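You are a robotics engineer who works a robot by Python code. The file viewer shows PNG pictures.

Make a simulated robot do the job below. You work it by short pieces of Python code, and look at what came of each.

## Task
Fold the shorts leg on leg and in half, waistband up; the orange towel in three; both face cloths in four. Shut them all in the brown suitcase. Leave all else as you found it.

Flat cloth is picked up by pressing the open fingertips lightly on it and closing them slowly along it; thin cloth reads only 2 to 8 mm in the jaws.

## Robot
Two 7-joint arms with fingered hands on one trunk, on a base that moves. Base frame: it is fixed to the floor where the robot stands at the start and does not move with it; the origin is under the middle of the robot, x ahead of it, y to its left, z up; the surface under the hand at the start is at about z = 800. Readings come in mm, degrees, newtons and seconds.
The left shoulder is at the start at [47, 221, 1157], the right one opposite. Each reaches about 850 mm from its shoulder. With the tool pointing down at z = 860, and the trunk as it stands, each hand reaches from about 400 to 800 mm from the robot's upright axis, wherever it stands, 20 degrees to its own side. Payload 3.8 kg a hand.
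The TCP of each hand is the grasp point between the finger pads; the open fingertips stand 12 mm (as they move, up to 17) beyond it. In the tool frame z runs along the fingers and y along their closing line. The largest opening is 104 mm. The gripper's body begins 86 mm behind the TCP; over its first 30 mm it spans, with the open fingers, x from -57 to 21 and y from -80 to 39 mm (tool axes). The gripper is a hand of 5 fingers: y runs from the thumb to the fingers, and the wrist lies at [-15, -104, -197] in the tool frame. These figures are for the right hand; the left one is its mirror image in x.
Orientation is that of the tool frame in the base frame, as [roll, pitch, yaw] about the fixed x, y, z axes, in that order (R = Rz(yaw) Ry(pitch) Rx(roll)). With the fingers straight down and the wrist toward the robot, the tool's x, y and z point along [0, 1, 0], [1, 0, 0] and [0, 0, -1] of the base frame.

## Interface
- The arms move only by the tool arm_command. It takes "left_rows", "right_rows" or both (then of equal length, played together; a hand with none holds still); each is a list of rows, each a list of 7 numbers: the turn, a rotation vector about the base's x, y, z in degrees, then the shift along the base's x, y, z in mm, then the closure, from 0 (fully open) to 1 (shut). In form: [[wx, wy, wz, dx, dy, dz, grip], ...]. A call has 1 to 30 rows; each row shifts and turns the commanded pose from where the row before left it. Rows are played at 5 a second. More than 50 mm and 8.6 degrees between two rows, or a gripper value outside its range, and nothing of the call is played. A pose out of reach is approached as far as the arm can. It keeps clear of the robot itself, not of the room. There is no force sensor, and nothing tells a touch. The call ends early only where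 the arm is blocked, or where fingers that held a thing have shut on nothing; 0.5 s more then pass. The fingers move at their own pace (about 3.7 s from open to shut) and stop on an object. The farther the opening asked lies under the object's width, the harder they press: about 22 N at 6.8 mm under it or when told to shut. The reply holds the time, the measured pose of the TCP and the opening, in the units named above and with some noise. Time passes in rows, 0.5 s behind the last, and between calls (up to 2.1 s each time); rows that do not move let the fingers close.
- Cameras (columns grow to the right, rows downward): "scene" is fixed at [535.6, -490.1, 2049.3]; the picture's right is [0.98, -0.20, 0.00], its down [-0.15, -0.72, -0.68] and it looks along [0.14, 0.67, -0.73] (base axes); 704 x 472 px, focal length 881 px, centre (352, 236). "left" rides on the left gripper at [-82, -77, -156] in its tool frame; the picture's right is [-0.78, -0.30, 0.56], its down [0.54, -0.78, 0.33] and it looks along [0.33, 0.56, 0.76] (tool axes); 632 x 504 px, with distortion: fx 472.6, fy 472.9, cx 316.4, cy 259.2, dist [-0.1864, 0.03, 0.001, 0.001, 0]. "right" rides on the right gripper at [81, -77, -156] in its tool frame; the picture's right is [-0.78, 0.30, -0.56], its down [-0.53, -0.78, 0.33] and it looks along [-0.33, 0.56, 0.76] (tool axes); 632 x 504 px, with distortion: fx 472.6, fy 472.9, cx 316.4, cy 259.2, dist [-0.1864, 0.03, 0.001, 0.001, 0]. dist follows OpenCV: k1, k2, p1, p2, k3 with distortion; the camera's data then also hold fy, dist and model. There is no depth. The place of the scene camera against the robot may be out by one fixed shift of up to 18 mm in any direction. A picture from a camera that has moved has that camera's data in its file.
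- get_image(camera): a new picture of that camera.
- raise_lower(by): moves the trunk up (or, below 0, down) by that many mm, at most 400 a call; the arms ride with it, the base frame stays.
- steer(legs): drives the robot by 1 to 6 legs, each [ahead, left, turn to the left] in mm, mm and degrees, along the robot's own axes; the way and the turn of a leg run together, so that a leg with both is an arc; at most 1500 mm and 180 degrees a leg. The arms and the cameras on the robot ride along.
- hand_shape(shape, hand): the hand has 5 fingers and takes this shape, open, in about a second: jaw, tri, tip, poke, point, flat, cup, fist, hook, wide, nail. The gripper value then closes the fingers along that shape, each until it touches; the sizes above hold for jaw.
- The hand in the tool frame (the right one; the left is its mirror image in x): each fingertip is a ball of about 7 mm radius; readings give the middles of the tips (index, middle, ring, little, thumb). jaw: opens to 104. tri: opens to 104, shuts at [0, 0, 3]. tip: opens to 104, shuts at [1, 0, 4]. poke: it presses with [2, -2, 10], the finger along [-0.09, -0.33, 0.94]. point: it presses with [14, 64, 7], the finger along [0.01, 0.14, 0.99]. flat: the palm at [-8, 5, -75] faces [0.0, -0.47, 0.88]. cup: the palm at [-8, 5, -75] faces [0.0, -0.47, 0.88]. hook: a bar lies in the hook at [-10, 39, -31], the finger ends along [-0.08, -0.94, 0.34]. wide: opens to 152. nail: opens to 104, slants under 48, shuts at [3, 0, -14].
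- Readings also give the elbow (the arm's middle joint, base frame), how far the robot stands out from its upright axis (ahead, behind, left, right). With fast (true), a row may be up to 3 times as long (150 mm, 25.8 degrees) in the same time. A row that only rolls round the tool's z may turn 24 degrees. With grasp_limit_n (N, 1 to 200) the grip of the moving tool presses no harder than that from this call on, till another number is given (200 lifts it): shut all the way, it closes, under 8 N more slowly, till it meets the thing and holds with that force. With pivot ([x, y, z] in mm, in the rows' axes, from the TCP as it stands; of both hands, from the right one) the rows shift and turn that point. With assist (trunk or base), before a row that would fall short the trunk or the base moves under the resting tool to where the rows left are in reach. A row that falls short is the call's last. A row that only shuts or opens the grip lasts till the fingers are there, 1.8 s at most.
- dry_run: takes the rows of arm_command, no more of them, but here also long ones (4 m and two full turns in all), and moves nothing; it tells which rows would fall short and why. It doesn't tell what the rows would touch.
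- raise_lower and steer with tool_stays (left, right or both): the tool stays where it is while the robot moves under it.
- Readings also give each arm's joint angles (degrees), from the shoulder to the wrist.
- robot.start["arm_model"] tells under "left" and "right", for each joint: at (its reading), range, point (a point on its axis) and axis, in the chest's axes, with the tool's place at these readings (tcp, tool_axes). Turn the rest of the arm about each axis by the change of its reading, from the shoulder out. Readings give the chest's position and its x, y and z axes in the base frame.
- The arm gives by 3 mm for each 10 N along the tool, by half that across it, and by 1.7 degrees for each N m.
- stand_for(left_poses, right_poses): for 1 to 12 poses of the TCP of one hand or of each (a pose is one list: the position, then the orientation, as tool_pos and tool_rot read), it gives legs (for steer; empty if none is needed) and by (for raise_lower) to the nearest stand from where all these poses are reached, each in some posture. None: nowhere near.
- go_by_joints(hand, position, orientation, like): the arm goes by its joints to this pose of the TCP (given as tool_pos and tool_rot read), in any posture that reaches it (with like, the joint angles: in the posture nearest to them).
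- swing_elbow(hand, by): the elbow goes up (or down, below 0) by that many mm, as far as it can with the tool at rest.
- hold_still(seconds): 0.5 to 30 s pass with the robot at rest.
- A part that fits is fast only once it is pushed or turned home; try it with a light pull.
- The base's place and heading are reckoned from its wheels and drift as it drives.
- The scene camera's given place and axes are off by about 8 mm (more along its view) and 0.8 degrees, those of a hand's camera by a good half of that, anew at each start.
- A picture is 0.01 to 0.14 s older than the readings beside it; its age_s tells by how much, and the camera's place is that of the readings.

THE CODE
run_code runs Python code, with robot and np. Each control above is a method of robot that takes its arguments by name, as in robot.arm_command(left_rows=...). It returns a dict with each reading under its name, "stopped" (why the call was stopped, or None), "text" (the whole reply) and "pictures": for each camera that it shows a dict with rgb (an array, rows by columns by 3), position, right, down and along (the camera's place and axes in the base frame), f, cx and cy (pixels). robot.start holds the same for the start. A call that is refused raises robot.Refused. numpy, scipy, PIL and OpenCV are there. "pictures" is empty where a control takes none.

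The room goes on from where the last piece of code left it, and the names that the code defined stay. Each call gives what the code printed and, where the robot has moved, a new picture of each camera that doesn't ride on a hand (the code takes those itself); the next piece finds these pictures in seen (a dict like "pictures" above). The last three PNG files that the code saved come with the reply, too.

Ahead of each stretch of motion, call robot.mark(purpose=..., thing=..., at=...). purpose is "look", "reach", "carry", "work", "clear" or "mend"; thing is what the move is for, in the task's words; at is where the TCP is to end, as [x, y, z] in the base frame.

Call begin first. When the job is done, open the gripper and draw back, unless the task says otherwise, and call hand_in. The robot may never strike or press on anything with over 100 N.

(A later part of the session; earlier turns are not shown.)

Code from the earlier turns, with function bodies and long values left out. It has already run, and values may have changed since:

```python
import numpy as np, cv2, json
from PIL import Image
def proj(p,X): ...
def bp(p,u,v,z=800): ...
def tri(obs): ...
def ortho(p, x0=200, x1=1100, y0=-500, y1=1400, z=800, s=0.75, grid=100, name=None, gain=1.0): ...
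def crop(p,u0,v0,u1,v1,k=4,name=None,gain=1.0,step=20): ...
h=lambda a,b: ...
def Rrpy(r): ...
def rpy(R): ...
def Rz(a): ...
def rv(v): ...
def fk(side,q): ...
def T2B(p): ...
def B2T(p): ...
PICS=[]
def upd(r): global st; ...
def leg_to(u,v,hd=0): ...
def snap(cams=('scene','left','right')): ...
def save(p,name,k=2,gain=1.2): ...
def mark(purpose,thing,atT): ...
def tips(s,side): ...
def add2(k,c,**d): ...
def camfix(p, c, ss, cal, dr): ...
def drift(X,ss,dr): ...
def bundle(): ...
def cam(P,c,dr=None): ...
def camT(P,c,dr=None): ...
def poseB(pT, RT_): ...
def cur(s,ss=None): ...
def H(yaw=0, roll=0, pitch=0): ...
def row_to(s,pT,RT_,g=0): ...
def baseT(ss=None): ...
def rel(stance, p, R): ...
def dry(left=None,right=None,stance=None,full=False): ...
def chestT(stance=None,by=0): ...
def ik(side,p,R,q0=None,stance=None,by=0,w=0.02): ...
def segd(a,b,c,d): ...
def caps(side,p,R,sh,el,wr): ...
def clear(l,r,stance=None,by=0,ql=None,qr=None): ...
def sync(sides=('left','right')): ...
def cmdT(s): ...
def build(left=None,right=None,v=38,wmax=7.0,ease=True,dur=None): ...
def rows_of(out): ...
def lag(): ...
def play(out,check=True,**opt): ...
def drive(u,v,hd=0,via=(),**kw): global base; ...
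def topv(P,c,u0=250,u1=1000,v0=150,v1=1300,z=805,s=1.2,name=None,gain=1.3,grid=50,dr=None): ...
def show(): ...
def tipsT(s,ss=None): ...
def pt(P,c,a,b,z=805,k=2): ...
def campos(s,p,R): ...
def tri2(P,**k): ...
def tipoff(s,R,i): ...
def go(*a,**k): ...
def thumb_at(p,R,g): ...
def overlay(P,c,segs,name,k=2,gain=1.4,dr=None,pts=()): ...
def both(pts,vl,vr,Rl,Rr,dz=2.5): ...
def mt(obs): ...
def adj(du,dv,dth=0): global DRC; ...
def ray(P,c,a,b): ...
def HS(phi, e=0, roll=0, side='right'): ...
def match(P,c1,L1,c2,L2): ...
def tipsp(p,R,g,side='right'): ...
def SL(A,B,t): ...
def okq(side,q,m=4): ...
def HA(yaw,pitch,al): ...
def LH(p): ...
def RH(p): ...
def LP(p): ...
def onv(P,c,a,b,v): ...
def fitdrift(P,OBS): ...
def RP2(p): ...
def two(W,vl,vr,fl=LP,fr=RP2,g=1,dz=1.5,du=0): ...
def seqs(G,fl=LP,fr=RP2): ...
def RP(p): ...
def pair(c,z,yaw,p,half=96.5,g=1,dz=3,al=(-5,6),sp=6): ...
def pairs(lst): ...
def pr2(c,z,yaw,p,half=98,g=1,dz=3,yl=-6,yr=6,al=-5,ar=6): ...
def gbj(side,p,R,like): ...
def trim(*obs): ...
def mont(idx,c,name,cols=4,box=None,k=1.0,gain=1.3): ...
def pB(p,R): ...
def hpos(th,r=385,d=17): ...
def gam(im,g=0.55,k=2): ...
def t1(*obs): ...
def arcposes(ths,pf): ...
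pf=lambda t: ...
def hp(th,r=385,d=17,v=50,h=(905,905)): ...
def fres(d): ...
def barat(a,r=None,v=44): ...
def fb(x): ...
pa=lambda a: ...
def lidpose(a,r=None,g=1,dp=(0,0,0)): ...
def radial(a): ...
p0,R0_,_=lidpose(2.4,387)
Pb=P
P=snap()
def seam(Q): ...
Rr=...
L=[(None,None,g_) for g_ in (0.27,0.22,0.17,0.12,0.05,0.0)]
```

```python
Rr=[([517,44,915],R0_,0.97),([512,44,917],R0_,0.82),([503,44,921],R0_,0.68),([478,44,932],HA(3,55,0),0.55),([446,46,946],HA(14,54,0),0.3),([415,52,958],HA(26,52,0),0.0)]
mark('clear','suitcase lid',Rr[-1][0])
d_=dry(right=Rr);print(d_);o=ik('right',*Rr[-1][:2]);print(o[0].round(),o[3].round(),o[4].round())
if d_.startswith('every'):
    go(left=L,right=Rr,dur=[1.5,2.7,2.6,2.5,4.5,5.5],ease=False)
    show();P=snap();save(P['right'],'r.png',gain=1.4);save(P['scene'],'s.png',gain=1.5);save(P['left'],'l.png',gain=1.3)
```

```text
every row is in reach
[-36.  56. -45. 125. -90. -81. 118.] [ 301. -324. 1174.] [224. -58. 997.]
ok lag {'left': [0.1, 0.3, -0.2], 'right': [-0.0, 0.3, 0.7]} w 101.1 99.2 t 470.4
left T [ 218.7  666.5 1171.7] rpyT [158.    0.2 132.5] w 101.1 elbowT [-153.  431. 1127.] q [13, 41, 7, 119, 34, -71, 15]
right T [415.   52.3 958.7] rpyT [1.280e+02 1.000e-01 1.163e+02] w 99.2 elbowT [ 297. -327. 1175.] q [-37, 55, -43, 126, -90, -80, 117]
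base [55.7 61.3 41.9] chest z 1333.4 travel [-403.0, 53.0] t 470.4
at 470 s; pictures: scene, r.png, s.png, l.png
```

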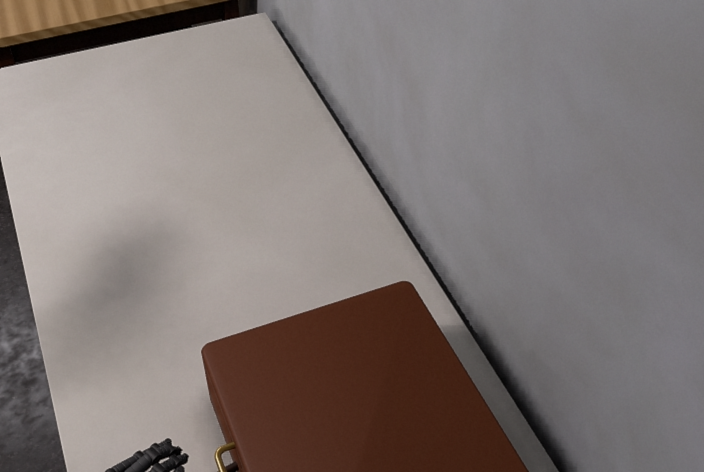

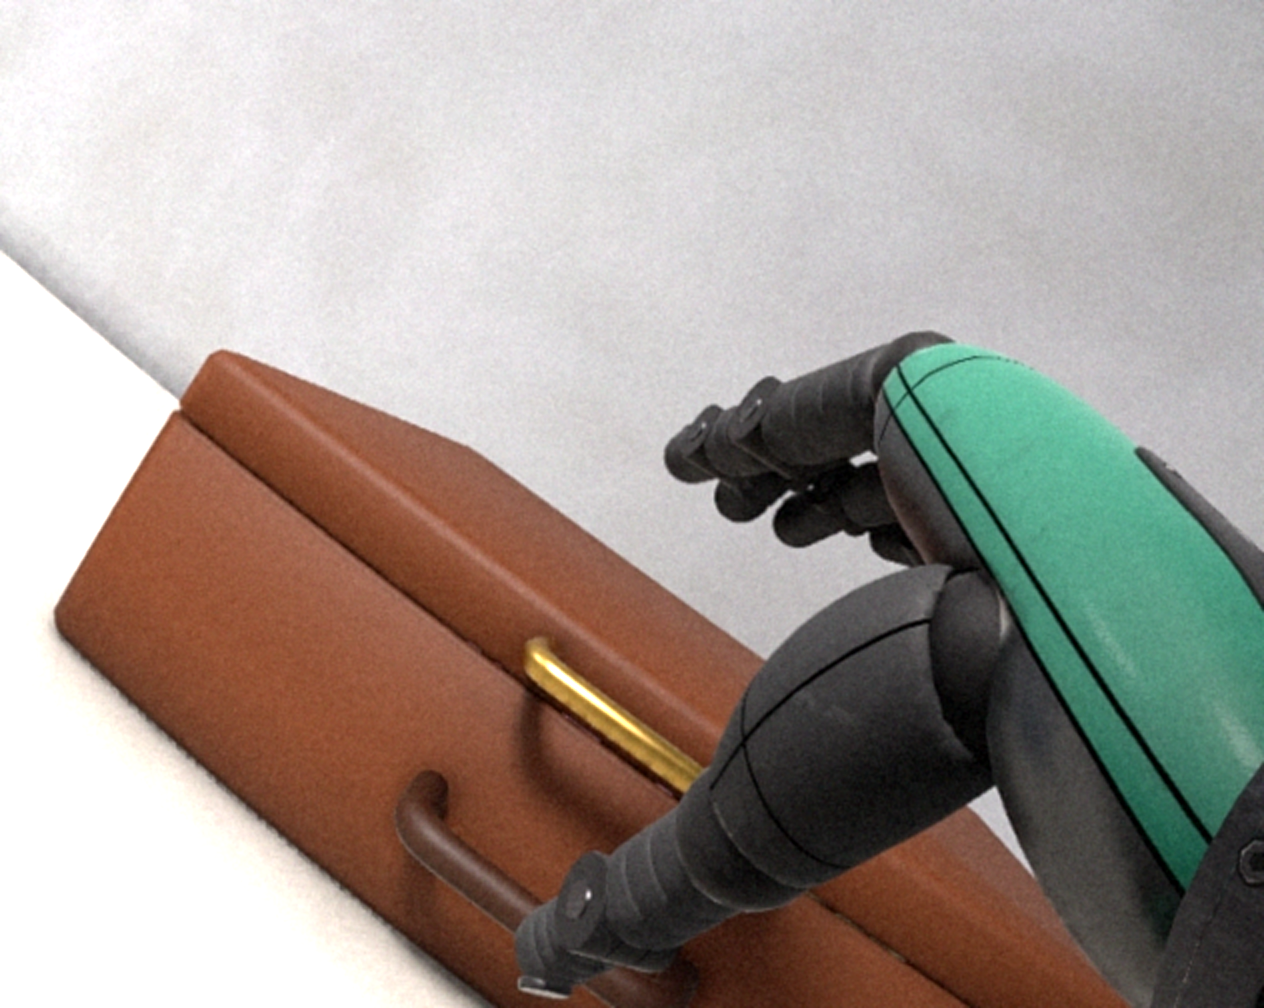

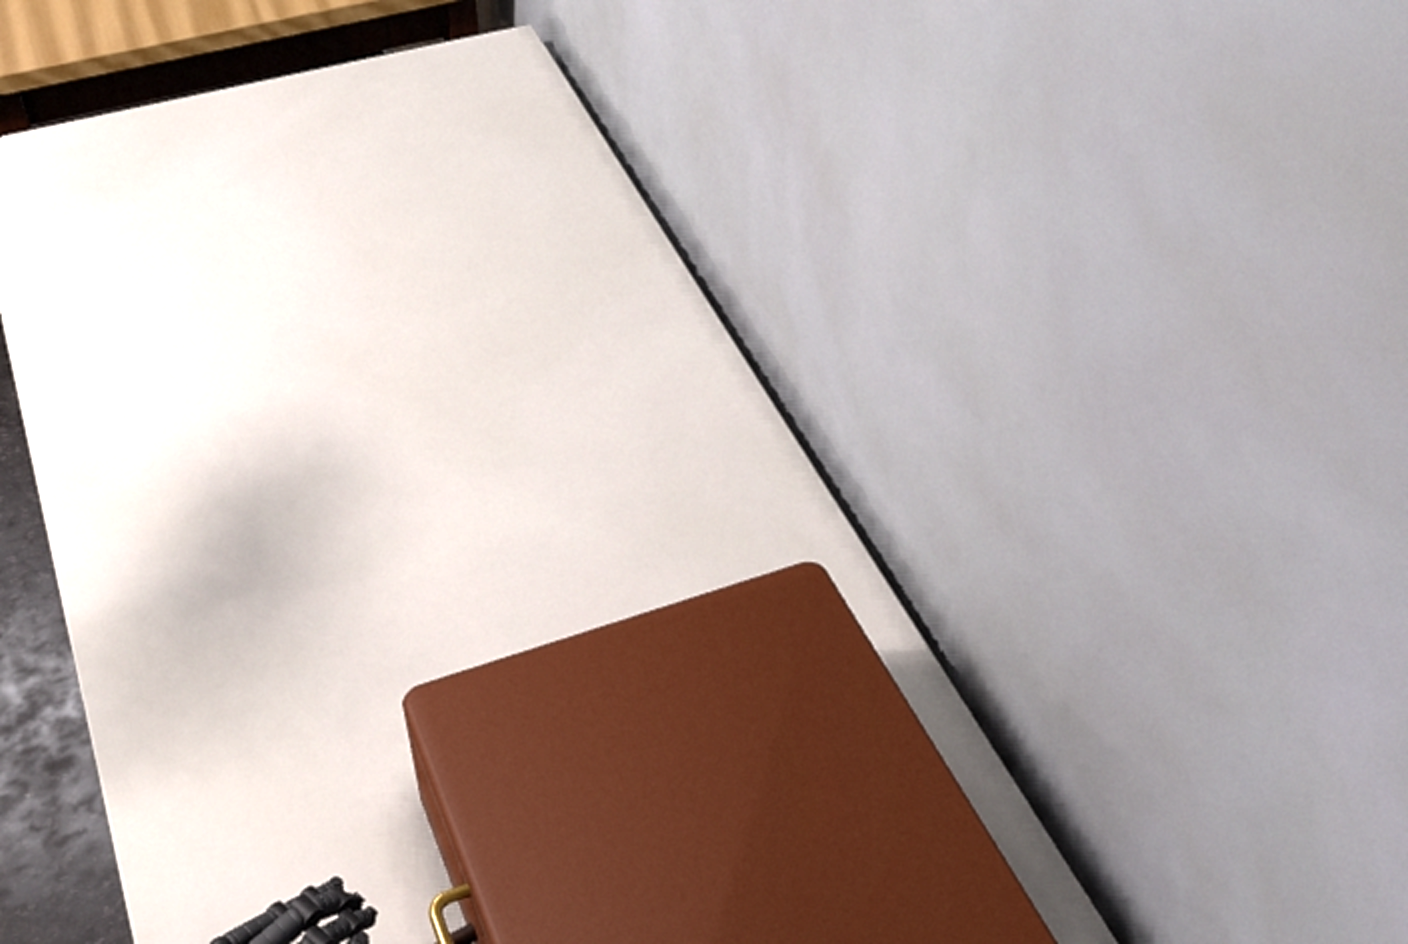

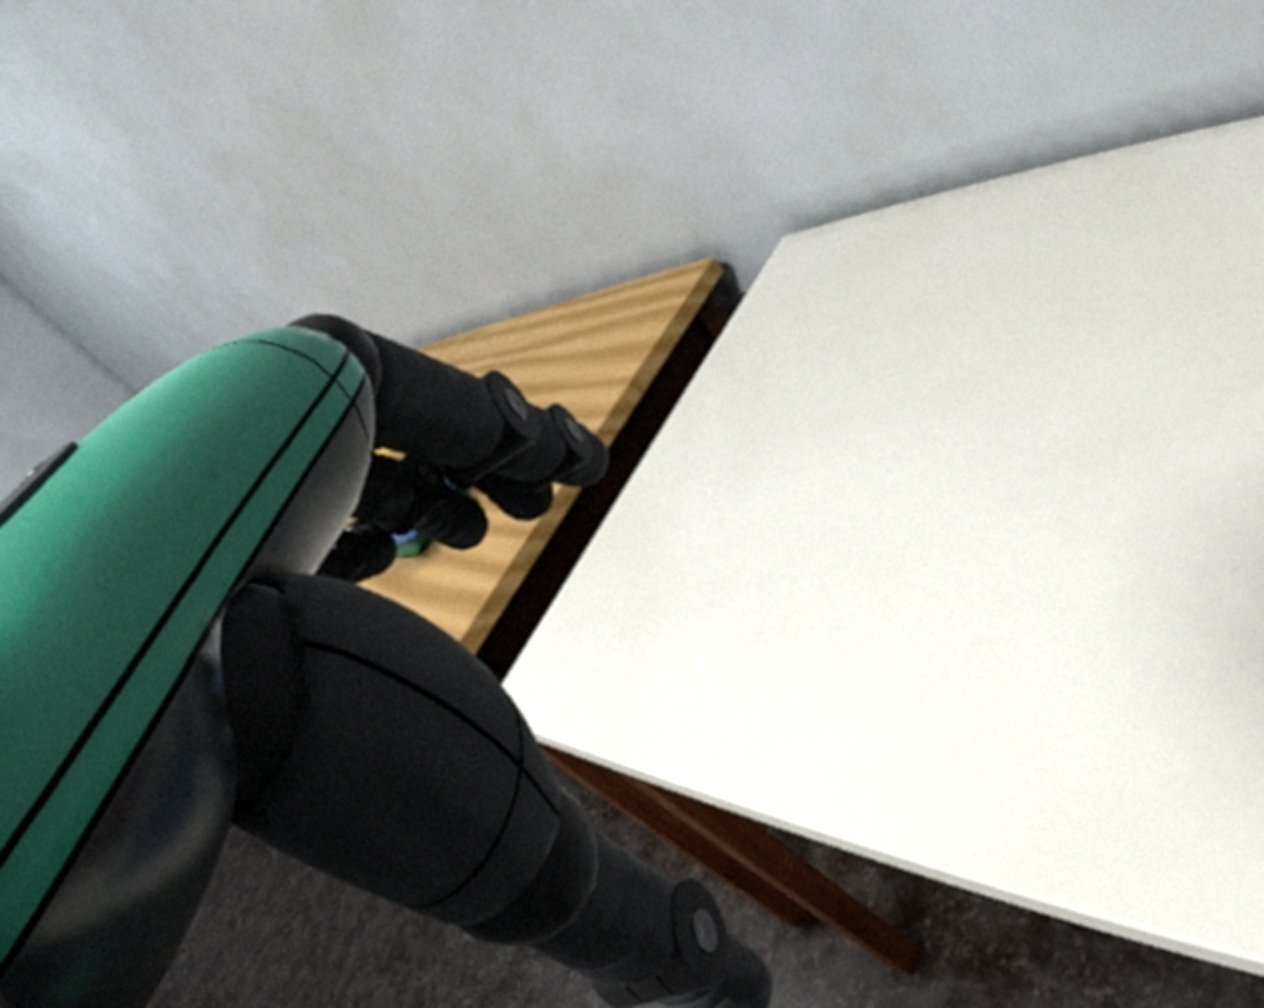

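```python
Image.fromarray(np.hstack([crop(PICS[72]['scene'],190,335,260,472,k=6,gain=1.6,step=10),crop(P['scene'],190,335,260,472,k=6,gain=1.6,step=10)])).save('a.png')
print('lid top corners',pt(P,'scene',408,692,z=931),pt(P,'scene',818,563,z=931))
print('nearest tip to handle',min(np.linalg.norm(t-[511,t[1],921]) for t in tipsT('right')).round())
```

```text
lid top corners [540.8 260.9 931. ] [893.1 260.2 931. ]
nearest tip to handle 98.0
at 470 s; pictures: a.png
```

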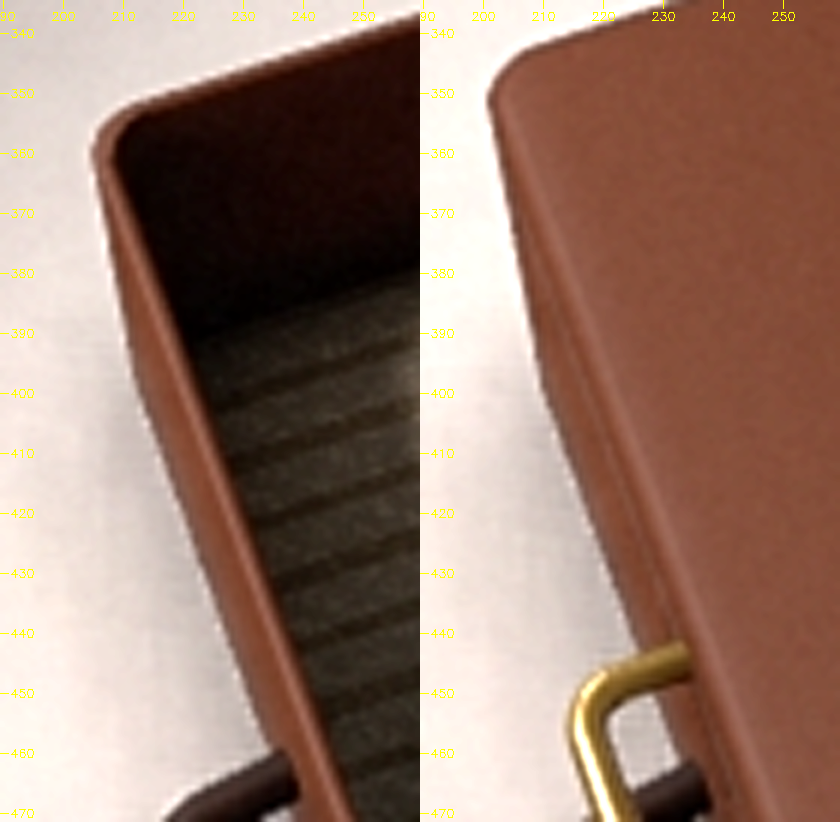

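Request:
hand_in()

```text
Handed in.
```

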